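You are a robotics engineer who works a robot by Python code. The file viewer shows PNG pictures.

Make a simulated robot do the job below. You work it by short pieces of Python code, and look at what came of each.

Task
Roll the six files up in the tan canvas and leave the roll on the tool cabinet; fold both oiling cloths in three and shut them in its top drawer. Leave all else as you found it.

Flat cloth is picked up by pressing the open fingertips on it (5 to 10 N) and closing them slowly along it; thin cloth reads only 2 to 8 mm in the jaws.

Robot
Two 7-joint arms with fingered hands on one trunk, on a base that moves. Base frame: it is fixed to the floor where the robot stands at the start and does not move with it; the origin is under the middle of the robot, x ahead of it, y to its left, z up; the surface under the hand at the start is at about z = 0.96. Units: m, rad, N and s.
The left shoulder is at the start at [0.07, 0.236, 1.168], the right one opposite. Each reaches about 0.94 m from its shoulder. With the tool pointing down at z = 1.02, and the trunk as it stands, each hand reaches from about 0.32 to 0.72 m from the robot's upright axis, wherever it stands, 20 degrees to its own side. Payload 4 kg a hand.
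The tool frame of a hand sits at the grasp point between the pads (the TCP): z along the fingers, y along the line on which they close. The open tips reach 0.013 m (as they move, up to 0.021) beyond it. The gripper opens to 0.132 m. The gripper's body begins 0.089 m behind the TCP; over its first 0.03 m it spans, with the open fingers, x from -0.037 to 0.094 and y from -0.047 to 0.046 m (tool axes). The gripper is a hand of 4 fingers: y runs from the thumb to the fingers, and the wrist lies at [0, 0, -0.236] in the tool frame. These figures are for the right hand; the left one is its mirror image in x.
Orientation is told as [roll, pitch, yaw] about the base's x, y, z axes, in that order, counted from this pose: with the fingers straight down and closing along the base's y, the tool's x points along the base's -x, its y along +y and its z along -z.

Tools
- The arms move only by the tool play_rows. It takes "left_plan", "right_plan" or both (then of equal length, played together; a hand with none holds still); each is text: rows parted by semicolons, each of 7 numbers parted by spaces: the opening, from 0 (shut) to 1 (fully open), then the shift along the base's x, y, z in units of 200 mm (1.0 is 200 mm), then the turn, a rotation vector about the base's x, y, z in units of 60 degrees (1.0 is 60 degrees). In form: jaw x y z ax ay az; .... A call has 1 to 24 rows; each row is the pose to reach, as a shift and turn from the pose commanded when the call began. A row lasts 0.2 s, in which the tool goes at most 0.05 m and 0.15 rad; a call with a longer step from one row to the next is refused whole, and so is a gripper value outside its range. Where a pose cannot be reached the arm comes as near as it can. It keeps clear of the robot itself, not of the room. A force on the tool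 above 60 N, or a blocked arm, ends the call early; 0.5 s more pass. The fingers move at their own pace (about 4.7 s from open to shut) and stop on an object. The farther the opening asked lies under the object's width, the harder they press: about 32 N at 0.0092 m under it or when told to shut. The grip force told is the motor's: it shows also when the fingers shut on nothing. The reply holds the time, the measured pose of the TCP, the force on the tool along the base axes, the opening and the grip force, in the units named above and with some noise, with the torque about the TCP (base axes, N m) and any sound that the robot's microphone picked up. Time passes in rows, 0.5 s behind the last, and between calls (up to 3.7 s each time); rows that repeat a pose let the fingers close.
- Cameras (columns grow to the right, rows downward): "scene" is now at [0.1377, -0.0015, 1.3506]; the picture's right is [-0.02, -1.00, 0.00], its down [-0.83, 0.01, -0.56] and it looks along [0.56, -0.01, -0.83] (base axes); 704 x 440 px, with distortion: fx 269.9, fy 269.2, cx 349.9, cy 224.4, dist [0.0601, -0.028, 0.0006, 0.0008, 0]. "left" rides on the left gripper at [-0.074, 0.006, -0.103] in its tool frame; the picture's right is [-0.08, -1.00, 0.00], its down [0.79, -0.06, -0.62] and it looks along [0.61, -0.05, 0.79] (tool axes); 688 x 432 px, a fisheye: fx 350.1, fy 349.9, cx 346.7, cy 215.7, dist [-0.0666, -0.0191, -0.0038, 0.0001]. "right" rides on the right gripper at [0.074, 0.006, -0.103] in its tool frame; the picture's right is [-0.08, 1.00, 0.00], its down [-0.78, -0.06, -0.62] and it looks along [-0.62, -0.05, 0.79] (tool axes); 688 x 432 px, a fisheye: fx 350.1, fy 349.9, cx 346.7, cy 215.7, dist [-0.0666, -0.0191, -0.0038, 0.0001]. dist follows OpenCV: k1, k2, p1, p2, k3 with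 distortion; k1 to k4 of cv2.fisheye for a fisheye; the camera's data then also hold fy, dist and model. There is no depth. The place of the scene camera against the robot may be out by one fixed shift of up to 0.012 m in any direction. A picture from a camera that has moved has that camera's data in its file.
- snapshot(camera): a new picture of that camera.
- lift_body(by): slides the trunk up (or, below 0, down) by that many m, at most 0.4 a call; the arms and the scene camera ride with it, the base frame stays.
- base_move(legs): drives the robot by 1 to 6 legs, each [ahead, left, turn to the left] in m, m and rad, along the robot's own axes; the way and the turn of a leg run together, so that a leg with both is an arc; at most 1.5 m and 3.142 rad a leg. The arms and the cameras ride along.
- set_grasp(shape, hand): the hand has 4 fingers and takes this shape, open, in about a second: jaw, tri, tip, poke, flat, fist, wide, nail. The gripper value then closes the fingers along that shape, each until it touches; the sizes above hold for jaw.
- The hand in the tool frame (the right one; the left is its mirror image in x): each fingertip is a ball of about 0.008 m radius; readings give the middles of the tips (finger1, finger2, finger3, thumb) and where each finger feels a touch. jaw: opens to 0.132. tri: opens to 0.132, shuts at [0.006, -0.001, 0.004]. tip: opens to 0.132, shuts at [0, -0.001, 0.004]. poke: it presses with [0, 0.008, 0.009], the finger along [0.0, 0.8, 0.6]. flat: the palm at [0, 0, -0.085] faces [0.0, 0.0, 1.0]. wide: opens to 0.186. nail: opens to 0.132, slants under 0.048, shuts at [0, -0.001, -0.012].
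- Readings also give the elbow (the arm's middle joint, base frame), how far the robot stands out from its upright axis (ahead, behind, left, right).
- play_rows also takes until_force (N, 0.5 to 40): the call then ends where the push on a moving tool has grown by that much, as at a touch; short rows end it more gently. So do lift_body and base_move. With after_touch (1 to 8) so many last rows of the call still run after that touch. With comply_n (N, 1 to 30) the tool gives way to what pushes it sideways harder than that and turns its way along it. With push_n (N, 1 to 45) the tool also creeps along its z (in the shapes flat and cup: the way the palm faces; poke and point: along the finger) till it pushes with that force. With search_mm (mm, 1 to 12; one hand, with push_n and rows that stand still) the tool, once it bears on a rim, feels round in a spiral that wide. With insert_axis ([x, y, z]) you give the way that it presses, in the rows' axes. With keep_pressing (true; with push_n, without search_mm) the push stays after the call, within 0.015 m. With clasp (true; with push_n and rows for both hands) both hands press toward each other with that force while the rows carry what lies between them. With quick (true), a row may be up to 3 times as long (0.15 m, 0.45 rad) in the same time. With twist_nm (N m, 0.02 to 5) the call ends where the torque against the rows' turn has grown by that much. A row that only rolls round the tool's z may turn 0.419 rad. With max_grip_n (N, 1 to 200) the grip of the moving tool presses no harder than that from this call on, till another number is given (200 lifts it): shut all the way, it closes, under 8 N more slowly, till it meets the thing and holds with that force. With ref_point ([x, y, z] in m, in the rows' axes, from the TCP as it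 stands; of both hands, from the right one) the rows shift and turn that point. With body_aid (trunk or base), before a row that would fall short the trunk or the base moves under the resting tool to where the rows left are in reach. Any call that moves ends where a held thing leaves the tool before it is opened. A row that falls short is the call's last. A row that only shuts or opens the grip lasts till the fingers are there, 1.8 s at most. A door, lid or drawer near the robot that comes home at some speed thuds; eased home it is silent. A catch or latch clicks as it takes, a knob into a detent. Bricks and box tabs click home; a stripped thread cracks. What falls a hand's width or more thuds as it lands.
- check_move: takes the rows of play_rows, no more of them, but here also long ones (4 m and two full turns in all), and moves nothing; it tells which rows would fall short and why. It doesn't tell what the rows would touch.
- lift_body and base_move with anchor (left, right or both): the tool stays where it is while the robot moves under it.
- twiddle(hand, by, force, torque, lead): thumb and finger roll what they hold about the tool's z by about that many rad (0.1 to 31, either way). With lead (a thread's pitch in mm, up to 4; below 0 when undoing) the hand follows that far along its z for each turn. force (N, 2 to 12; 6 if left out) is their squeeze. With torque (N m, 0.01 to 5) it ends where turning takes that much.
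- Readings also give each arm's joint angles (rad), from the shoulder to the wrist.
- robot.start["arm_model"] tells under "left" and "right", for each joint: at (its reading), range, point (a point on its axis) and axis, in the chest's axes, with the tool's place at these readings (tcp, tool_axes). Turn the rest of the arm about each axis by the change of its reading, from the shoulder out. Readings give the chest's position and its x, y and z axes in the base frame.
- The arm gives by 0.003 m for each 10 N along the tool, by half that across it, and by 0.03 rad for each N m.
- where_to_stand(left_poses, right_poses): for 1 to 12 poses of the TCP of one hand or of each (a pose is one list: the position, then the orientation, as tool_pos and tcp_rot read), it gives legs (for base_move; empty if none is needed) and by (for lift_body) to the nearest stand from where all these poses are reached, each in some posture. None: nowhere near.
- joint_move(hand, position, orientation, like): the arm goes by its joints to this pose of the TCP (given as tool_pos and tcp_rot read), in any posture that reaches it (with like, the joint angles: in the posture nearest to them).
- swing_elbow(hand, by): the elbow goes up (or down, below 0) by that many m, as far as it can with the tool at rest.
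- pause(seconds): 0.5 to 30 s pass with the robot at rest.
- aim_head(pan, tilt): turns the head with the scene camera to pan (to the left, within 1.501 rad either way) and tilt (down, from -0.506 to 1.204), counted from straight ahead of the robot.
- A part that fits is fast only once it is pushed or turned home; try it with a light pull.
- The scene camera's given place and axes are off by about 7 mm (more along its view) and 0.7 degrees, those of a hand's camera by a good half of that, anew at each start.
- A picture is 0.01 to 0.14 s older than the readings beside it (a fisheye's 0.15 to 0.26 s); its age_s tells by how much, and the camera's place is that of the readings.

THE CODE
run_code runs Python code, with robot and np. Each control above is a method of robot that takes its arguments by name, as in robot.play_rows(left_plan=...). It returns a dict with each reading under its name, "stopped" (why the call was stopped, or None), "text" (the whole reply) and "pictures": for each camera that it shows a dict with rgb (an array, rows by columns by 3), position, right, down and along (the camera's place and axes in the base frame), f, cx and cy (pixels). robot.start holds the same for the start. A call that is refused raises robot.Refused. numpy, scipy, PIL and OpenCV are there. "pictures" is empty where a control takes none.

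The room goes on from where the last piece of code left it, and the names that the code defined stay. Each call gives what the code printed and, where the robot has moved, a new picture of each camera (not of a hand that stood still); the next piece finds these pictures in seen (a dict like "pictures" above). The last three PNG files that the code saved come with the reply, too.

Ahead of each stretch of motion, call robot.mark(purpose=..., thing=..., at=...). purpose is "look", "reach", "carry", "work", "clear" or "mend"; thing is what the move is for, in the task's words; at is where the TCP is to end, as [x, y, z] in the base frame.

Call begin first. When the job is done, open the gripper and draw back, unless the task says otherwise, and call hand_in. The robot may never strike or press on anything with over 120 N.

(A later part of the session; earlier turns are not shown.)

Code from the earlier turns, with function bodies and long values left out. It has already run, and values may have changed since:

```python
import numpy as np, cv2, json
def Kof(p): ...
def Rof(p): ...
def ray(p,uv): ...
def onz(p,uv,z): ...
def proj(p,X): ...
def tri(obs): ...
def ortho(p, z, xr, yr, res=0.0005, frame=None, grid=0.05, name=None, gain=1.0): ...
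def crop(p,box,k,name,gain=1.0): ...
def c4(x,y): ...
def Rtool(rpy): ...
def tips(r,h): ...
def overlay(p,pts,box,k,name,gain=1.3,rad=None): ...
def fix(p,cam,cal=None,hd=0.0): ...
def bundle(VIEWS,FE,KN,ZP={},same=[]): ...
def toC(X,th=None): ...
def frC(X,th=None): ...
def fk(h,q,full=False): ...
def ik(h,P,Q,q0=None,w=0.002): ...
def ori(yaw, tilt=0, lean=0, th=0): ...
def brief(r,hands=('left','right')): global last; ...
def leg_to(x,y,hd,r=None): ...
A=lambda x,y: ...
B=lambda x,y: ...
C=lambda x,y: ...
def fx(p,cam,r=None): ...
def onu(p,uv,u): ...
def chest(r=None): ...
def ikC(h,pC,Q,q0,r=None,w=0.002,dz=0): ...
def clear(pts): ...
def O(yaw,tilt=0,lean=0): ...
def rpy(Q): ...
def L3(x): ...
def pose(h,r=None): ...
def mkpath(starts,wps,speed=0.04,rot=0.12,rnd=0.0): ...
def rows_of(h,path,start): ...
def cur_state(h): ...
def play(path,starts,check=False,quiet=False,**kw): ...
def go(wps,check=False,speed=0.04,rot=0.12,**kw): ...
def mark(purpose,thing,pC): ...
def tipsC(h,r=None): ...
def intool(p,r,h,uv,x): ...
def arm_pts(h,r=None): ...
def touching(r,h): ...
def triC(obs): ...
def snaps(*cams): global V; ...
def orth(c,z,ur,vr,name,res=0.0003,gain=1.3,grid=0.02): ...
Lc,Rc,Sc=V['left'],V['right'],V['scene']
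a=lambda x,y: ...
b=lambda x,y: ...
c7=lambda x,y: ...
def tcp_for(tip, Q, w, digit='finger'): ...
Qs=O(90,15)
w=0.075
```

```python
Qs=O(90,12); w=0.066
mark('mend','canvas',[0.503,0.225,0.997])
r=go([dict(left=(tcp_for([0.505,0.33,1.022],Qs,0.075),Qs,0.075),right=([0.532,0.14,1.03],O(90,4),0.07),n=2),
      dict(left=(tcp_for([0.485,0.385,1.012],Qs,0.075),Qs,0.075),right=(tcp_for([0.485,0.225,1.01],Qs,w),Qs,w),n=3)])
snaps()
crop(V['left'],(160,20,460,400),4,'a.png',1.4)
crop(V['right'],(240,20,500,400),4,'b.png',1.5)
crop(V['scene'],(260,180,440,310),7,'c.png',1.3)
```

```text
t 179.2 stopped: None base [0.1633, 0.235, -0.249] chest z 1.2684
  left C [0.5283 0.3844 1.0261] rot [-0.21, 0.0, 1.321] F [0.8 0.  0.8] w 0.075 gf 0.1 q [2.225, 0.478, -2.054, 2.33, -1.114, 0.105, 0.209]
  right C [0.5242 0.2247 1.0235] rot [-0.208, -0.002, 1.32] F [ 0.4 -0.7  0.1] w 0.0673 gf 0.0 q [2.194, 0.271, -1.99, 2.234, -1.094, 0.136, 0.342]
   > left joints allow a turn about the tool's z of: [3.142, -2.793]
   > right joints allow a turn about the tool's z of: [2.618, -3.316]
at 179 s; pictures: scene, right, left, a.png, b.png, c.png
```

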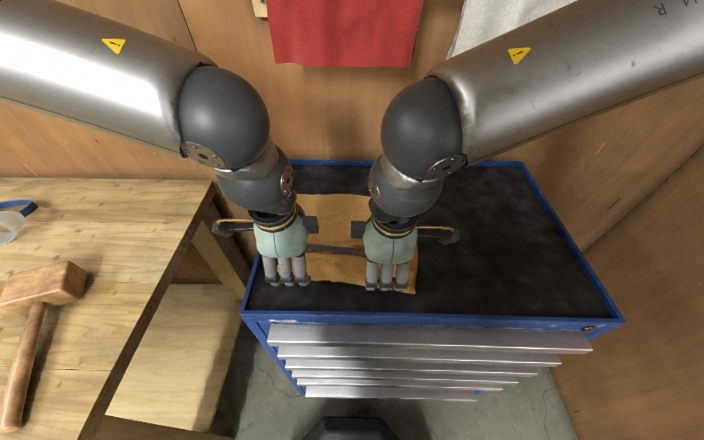

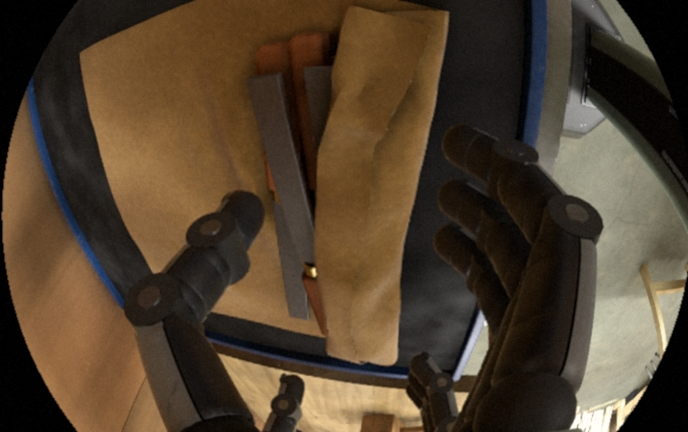

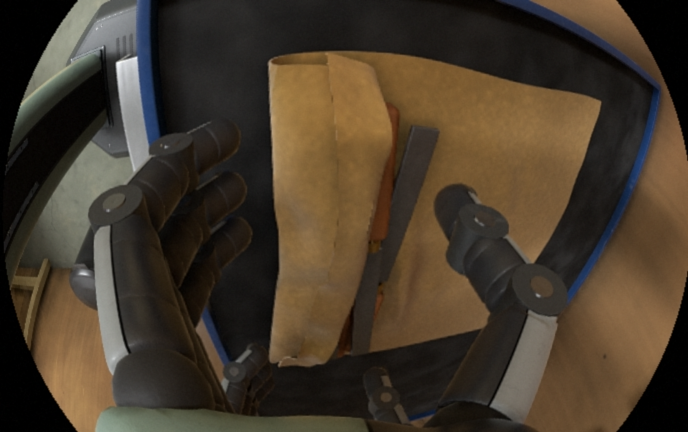

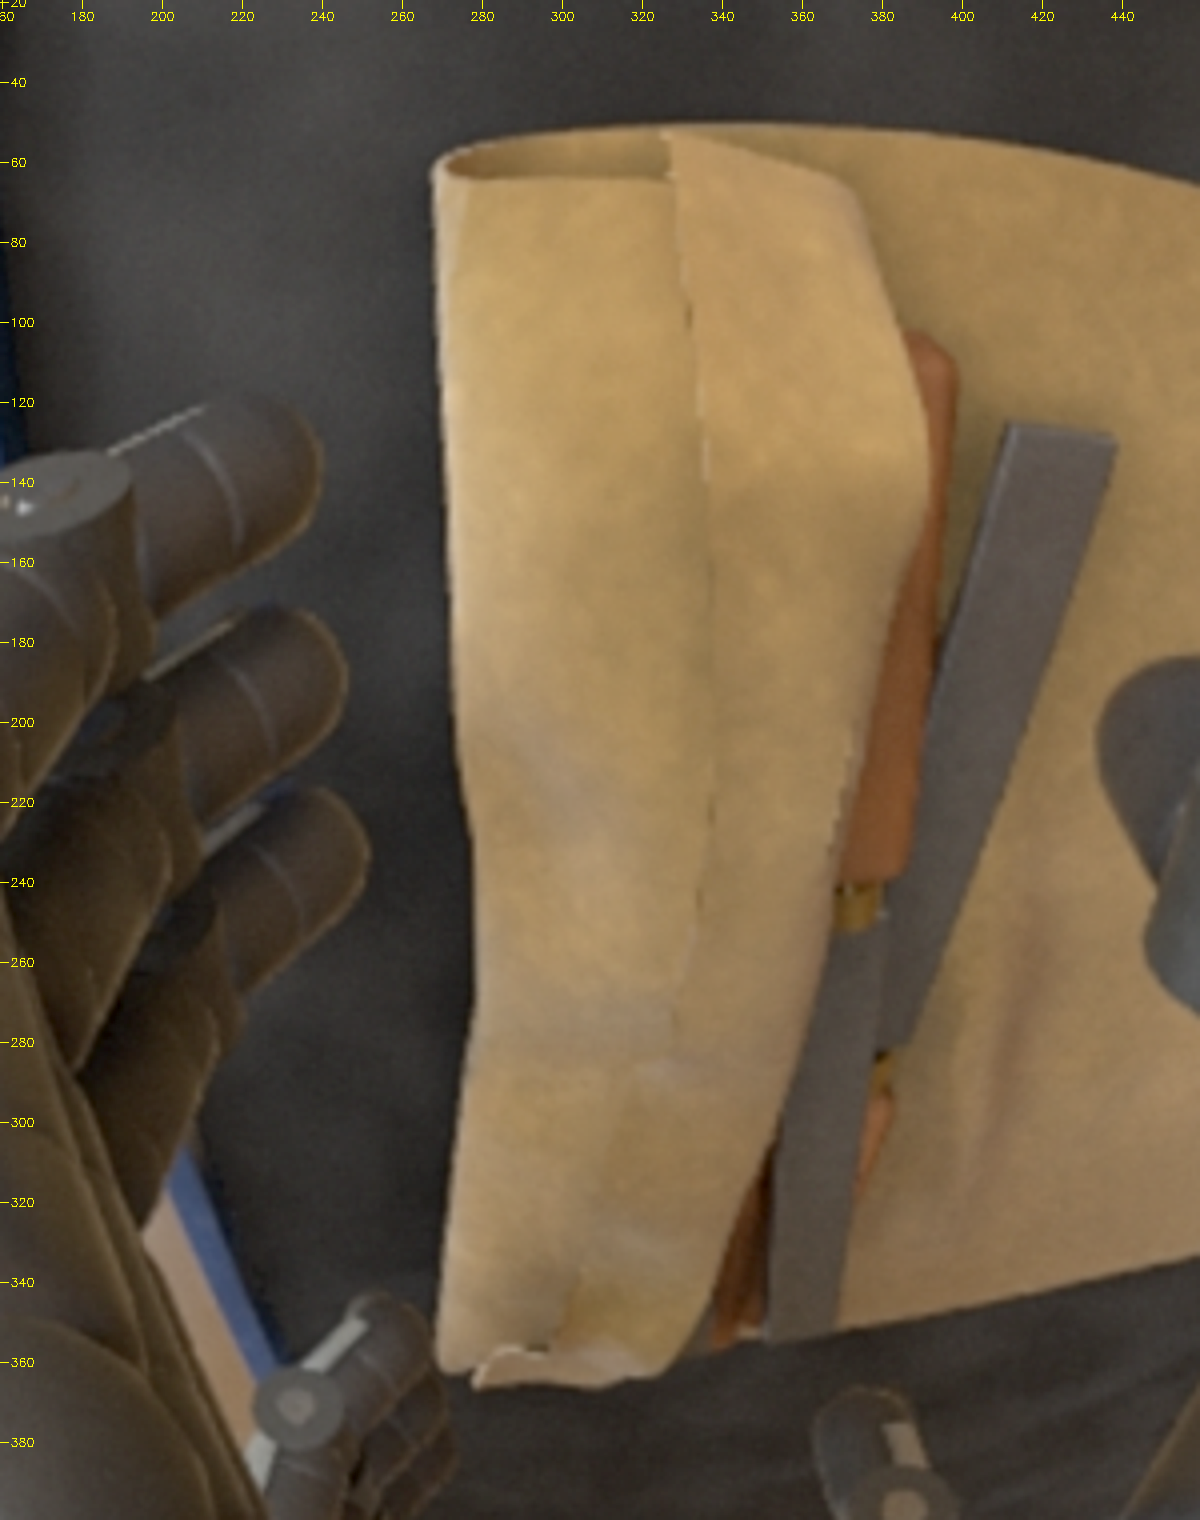

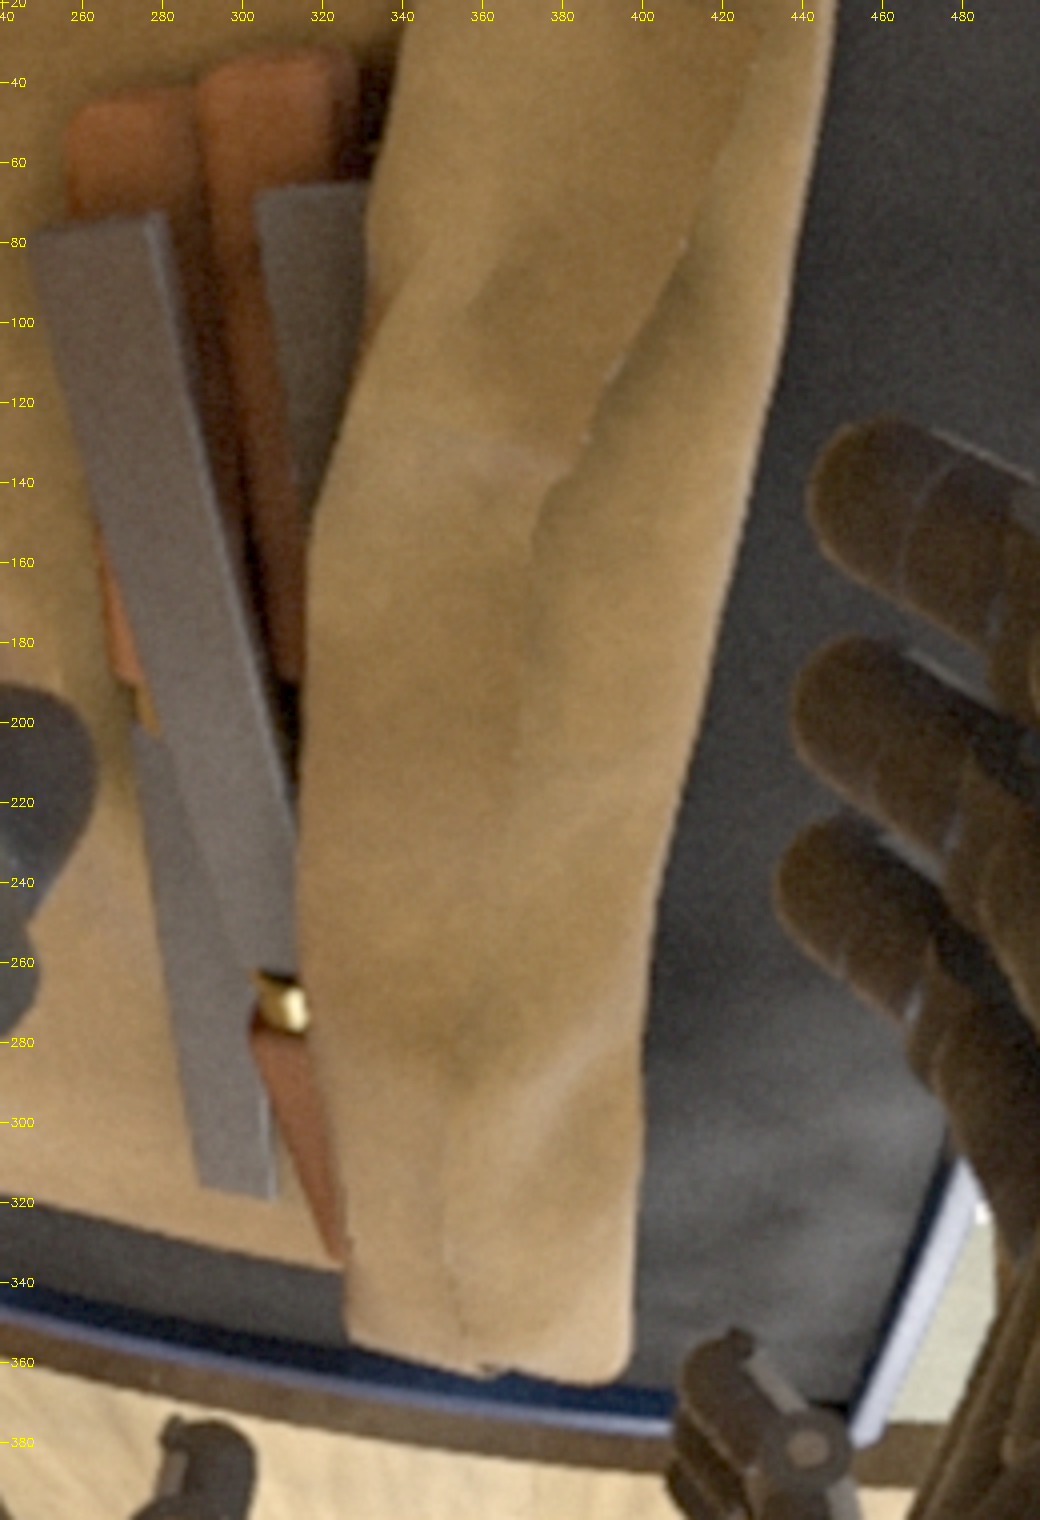

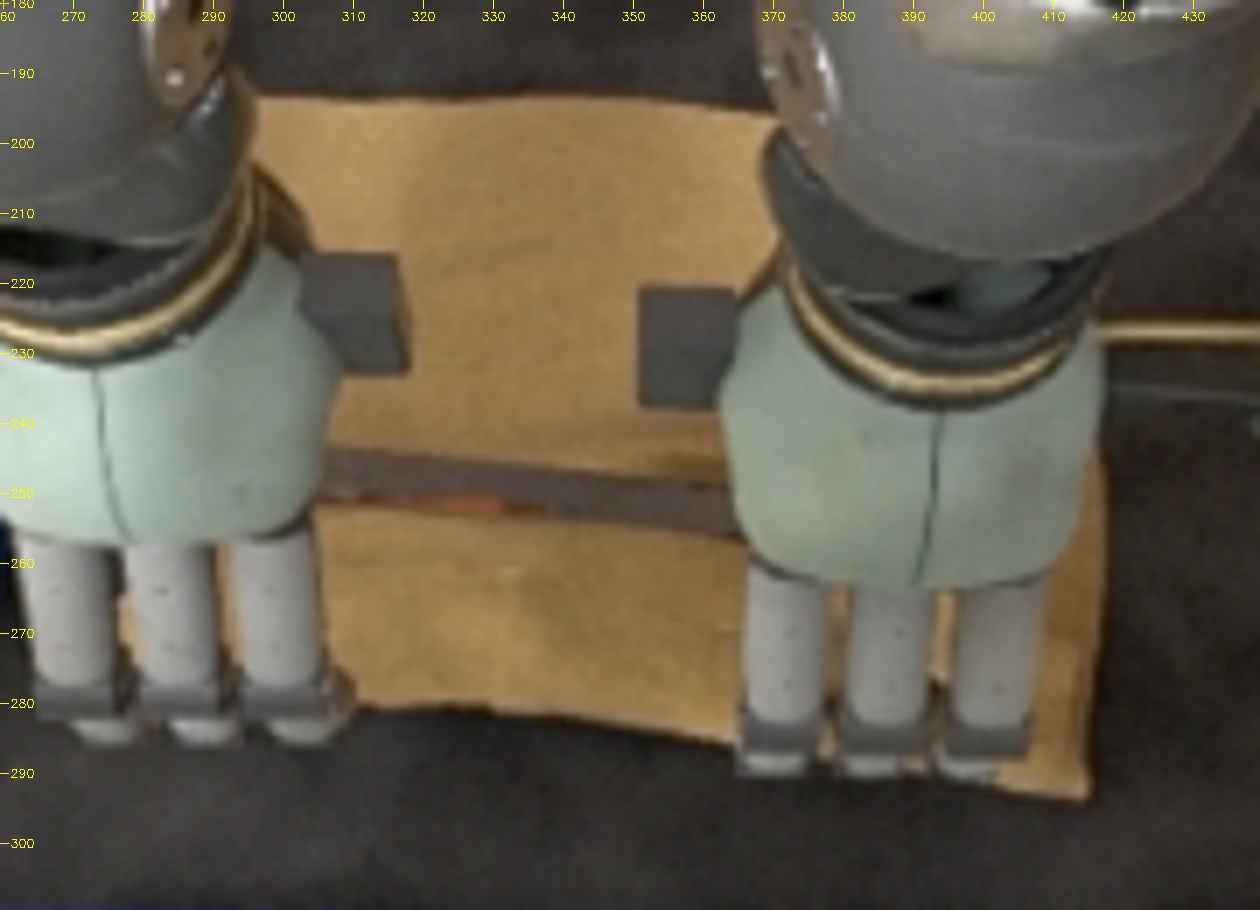

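```python
def curve3(obs,vs,zr=(0.96,1.04)):
    out=[]
    for v in vs:
        best=None
        for z in np.arange(zr[0],zr[1],0.001):
            us=[]
            for p,pl in obs:
                X=toC(onz(p,pl,z)); o=np.argsort(X[:,1])
                if X[o[0],1]-0.01<=v<=X[o[-1],1]+0.01: us.append(np.interp(v,X[o,1],X[o,0]))
            if len(us)>=2:
                e=np.ptp(us)
                if best is None or e<best[0]: best=(e,np.mean(us),z,len(us))
        if best: out.append([v,best[1],best[2],best[0],best[3]])
    return np.array(out)
a=lambda x,y:(160+x/4-.5,20+y/4-.5); b=lambda x,y:(240+x/4-.5,20+y/4-.5)
crestL=[a(850,185),a(900,330),a(930,450),a(895,600),a(850,800),a(800,1050),a(745,1220),a(700,1320)]
crestR=[b(405,10),b(370,220),b(385,300),b(345,420),b(312,540),b(298,800),b(298,980),b(325,1130),b(348,1260)]
crestS=[c7(330,505),c7(450,515),c7(560,522),c7(730,538)]
print('crest v,u,z'); print(curve3([(V['left'],crestL),(V['right'],crestR),(V['scene'],crestS)],[0.2,0.225,0.25,0.28,0.31,0.34,0.38]))
edgeL=[a(668,135),a(695,330),a(710,520),a(712,800),a(680,1000),a(610,1130),a(570,1300)]
edgeR=[b(755,65),b(685,245),b(590,430),b(540,520),b(520,700),b(470,950),b(445,1150),b(450,1290)]
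edgeS=[c7(400,565),c7(512,571),c7(650,605),c7(730,625)]
print('edge'); print(curve3([(V['left'],edgeL),(V['right'],edgeR),(V['scene'],edgeS)],[0.2,0.225,0.25,0.28,0.31,0.34,0.38]))
orth('left',0.975,(0.46,0.64),(0.16,0.48),'a.png')
orth('right',0.975,(0.46,0.64),(0.14,0.44),'b.png')
```

```text
crest v,u,z
[[0.2    0.5408 0.988  0.0047 2.    ]
 [0.225  0.5474 0.986  0.     2.    ]
 [0.25   0.5493 0.993  0.0027 3.    ]
 [0.28   0.5552 0.988  0.0024 3.    ]
 [0.31   0.552  0.999  0.0025 3.    ]
 [0.34   0.5512 1.003  0.0024 3.    ]
 [0.38   0.5576 0.994  0.0027 2.    ]]
edge
[[0.2    0.514  0.98   0.007  2.    ]
 [0.225  0.5221 0.973  0.0001 2.    ]
 [0.25   0.5233 0.988  0.004  3.    ]
 [0.28   0.5288 0.989  0.0058 3.    ]
 [0.31   0.512  1.035  0.0027 2.    ]
 [0.34   0.5354 0.998  0.002  3.    ]
 [0.38   0.5361 0.994  0.0045 2.    ]]
at 179 s; pictures: a.png, b.png
```

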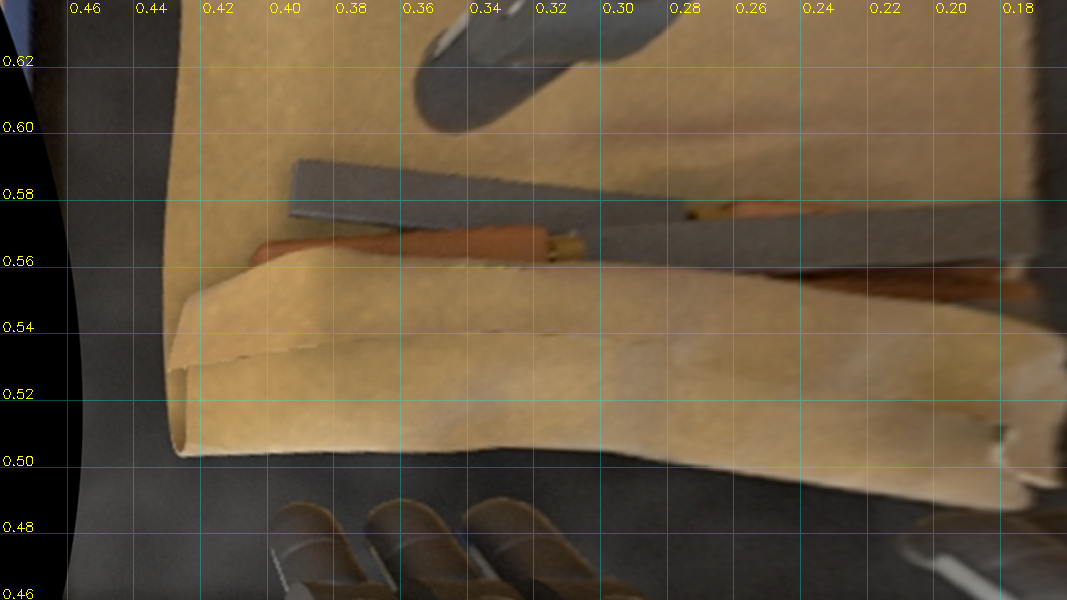

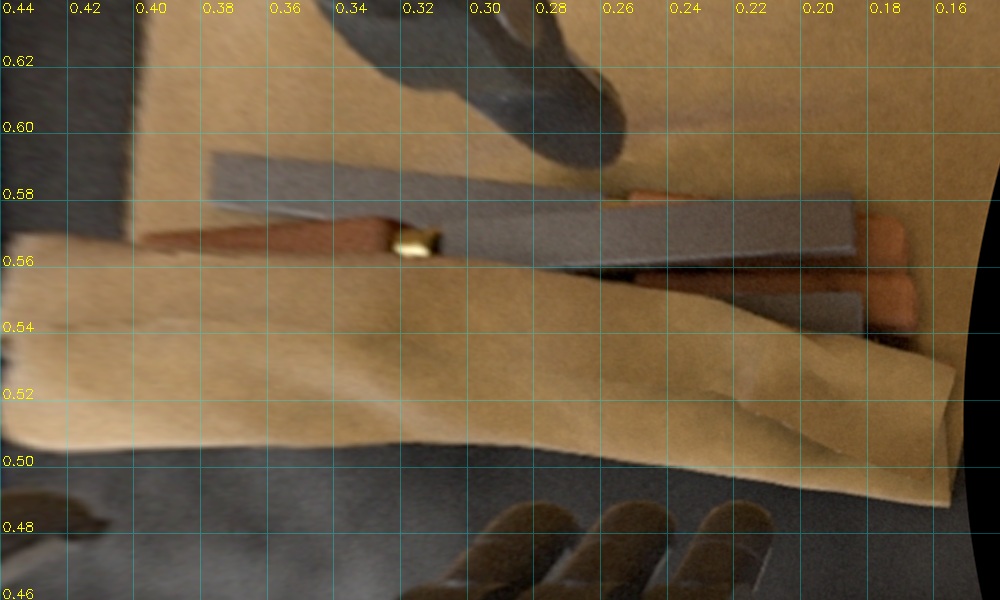

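```python
mark('work','canvas',[0.615,0.375,0.997])
wl,wr=0.075,0.066; Qs=O(90,4)
PL=[(0.508,0.996),(0.526,1.005),(0.540,1.0065),(0.553,1.006),(0.564,0.999),(0.578,0.994)]
PR=[(0.494,0.985),(0.511,0.990),(0.530,0.994),(0.548,0.9955),(0.564,0.9945),(0.582,0.992)]
wp=[dict(left=(tcp_for([a_[0],0.375,a_[1]],Qs,wl),Qs,wl),right=(tcp_for([b_[0],0.213,b_[1]],Qs,wr),Qs,wr),n=3) for a_,b_ in zip(PL,PR)]
r=go(wp)
print(tipsC('left'),tipsC('right'))
snaps()
crop(V['left'],(100,20,460,400),3,'a.png',1.4)
crop(V['right'],(240,20,600,400),3,'b.png',1.5)
crop(V['scene'],(260,180,440,310),7,'c.png',1.3)
```

```text
t 183.3 stopped: None base [0.1633, 0.235, -0.249] chest z 1.2689
  left C [0.6229 0.375  1.0015] rot [-0.068, 0.0, 1.323] F [ 0.3 -0.1 -0.1] w 0.075 gf 0.0 q [2.1, 0.37, -2.138, 1.864, -1.079, 0.297, -0.124]
  right C [0.6228 0.2126 1.    ] rot [-0.07, 0.002, 1.319] F [-0.3 -0.8  1.1] w 0.0673 gf 0.0 q [2.089, 0.255, -2.121, 1.808, -1.058, 0.319, -0.052]
   > right_touch: [[0.0286, 0.0436, 0.0139], -, -, -]
   > left joints allow a turn about the tool's z of: [2.967, -3.142]
   > right joints allow a turn about the tool's z of: [3.142, -3.142]
[[0.5784 0.398  0.9926]
 [0.579  0.3752 0.9921]
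 [0.5781 0.3515 0.9923]
 [0.6702 0.3746 1.0006]] [[0.5809 0.1896 0.9925]
 [0.5823 0.2125 0.9914]
 [0.5815 0.2362 0.9918]
 [0.6664 0.2134 0.9982]]
at 183 s; pictures: scene, right, left, a.png, b.png, c.png
```

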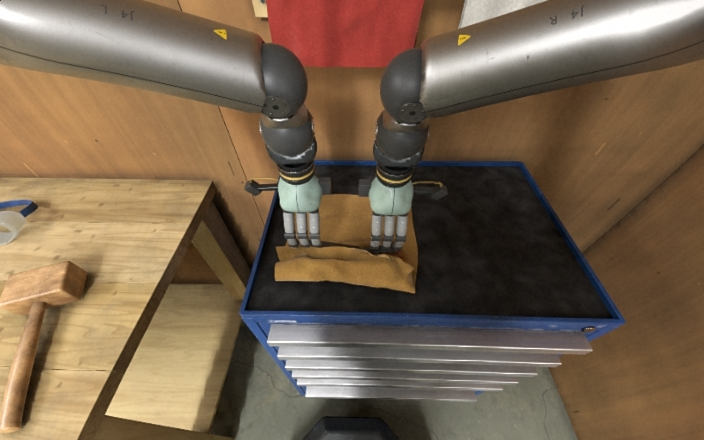

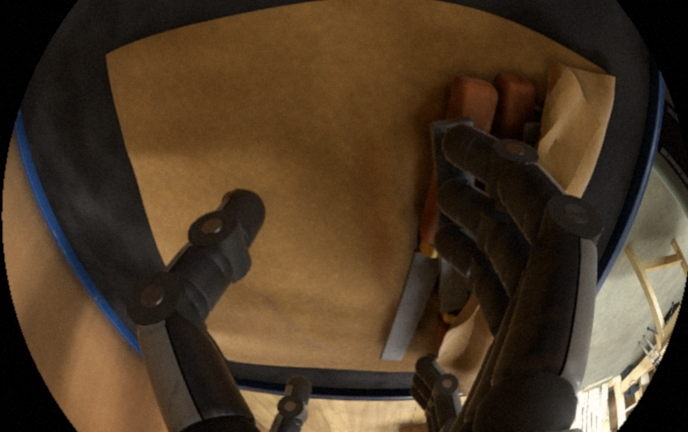

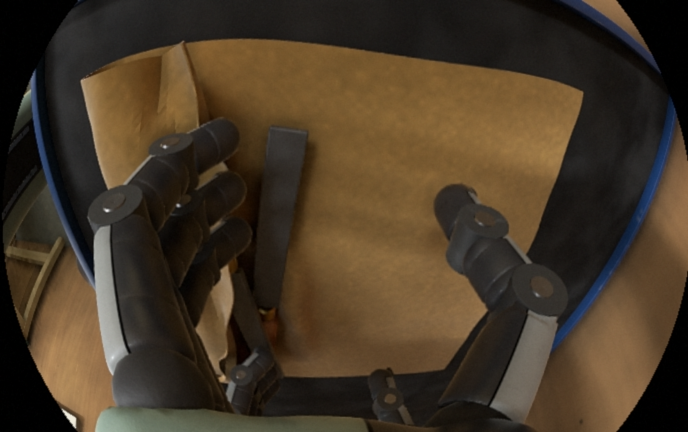

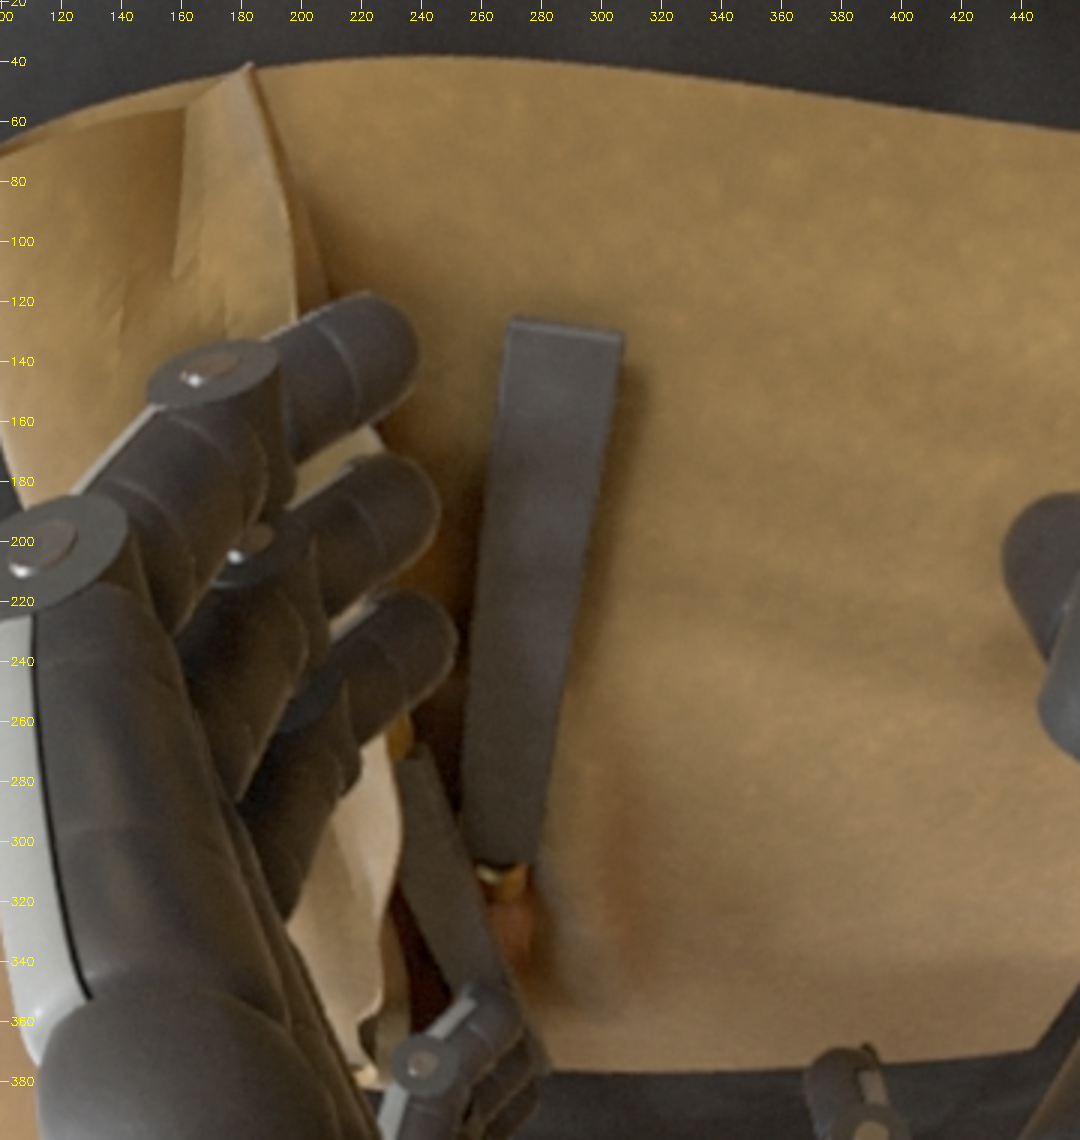

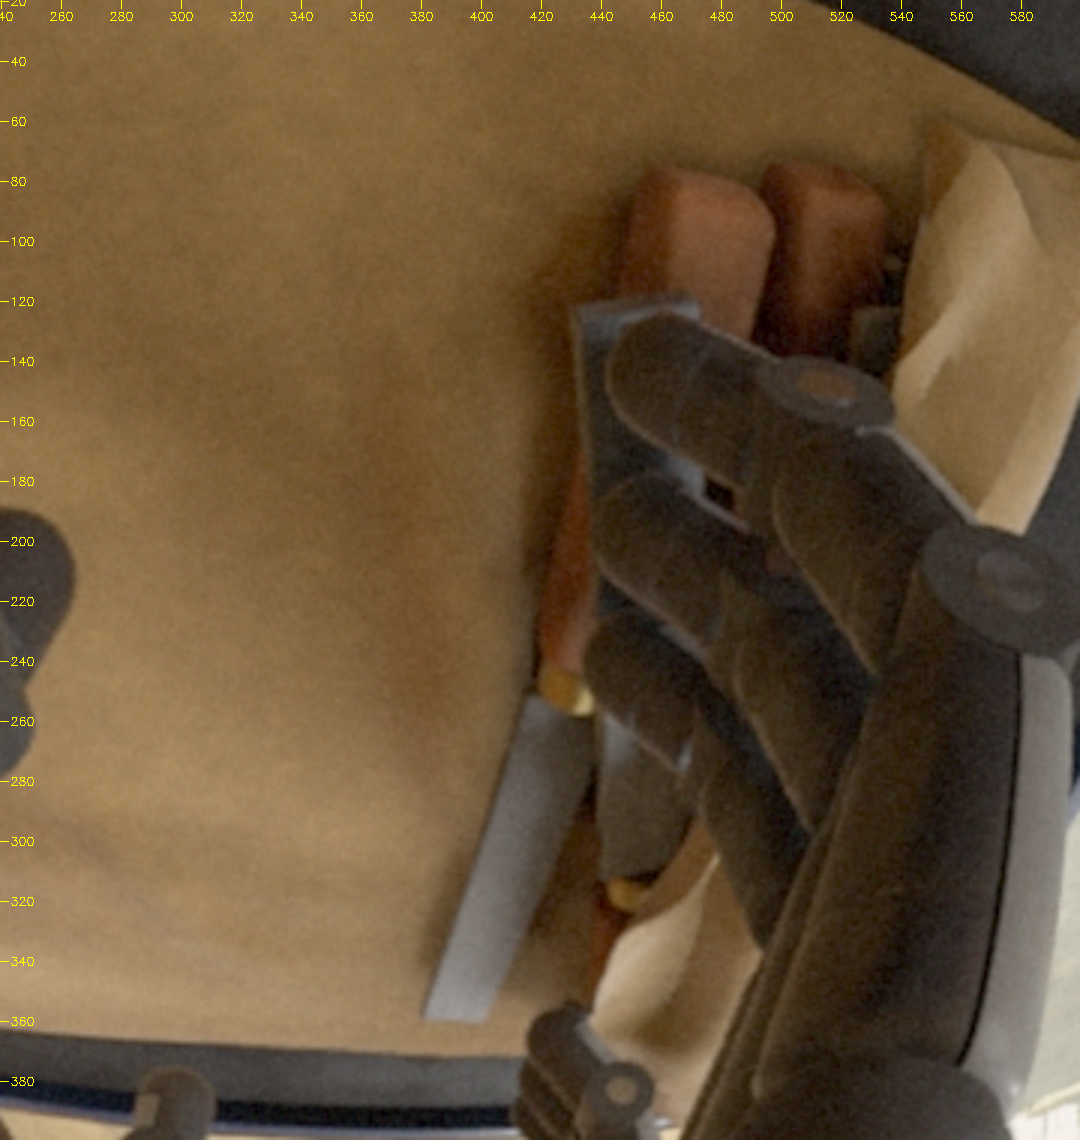

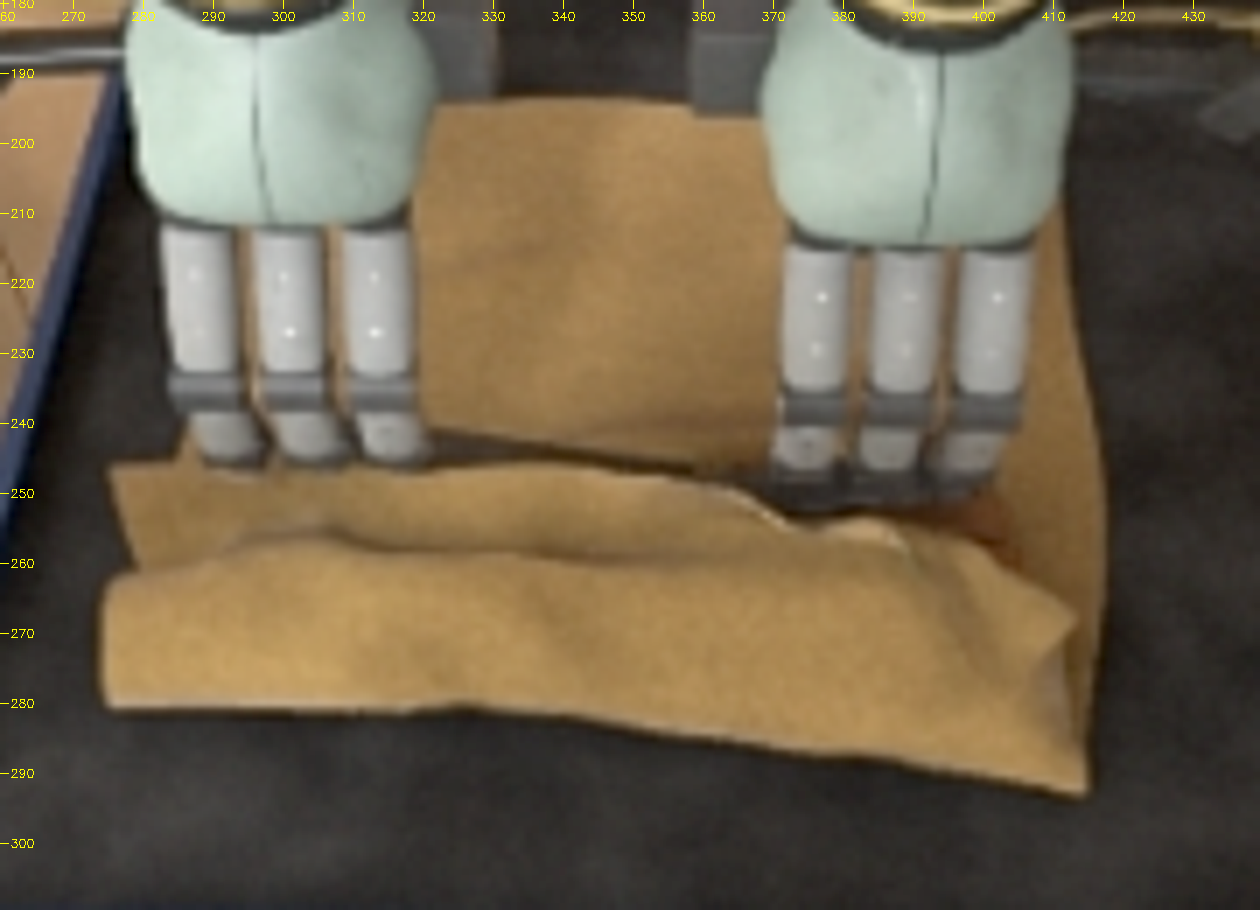

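```python
mark('reach','six files',[0.555,0.37,0.975])
r=go([dict(left=([0.628,0.375,1.035],O(90,2),0.085),right=([0.626,0.213,1.03],O(90,2),0.08),n=3),
      dict(left=([0.556,0.372,1.035],O(87,0),0.118),right=([0.546,0.215,1.03],O(87,0),0.112),n=6)])
snaps()
crop(V['left'],(200,20,500,400),4,'a.png',1.4)
crop(V['right'],(220,20,480,400),4,'b.png',1.5)
crop(V['scene'],(260,180,440,310),7,'c.png',1.3)
```

```text
t 186.4 stopped: None base [0.1633, 0.235, -0.249] chest z 1.2689
  left C [0.5555 0.371  1.0347] rot [-0.003, 0.002, 1.271] F [0.6 0.1 0. ] w 0.1166 gf 0.0 q [2.18, 0.426, -2.058, 2.053, -1.126, 0.384, -0.045]
  right C [0.5456 0.215  1.0298] rot [0.002, 0.004, 1.269] F [ 0.1 -0.4 -0.1] w 0.1107 gf 0.1 q [2.152, 0.314, -2.016, 2.019, -1.112, 0.391, 0.154]
   > left joints allow a turn about the tool's z of: [3.142, -3.142]
   > right joints allow a turn about the tool's z of: [2.793, -3.316]
at 186 s; pictures: scene, right, left, a.png, b.png, c.png
```

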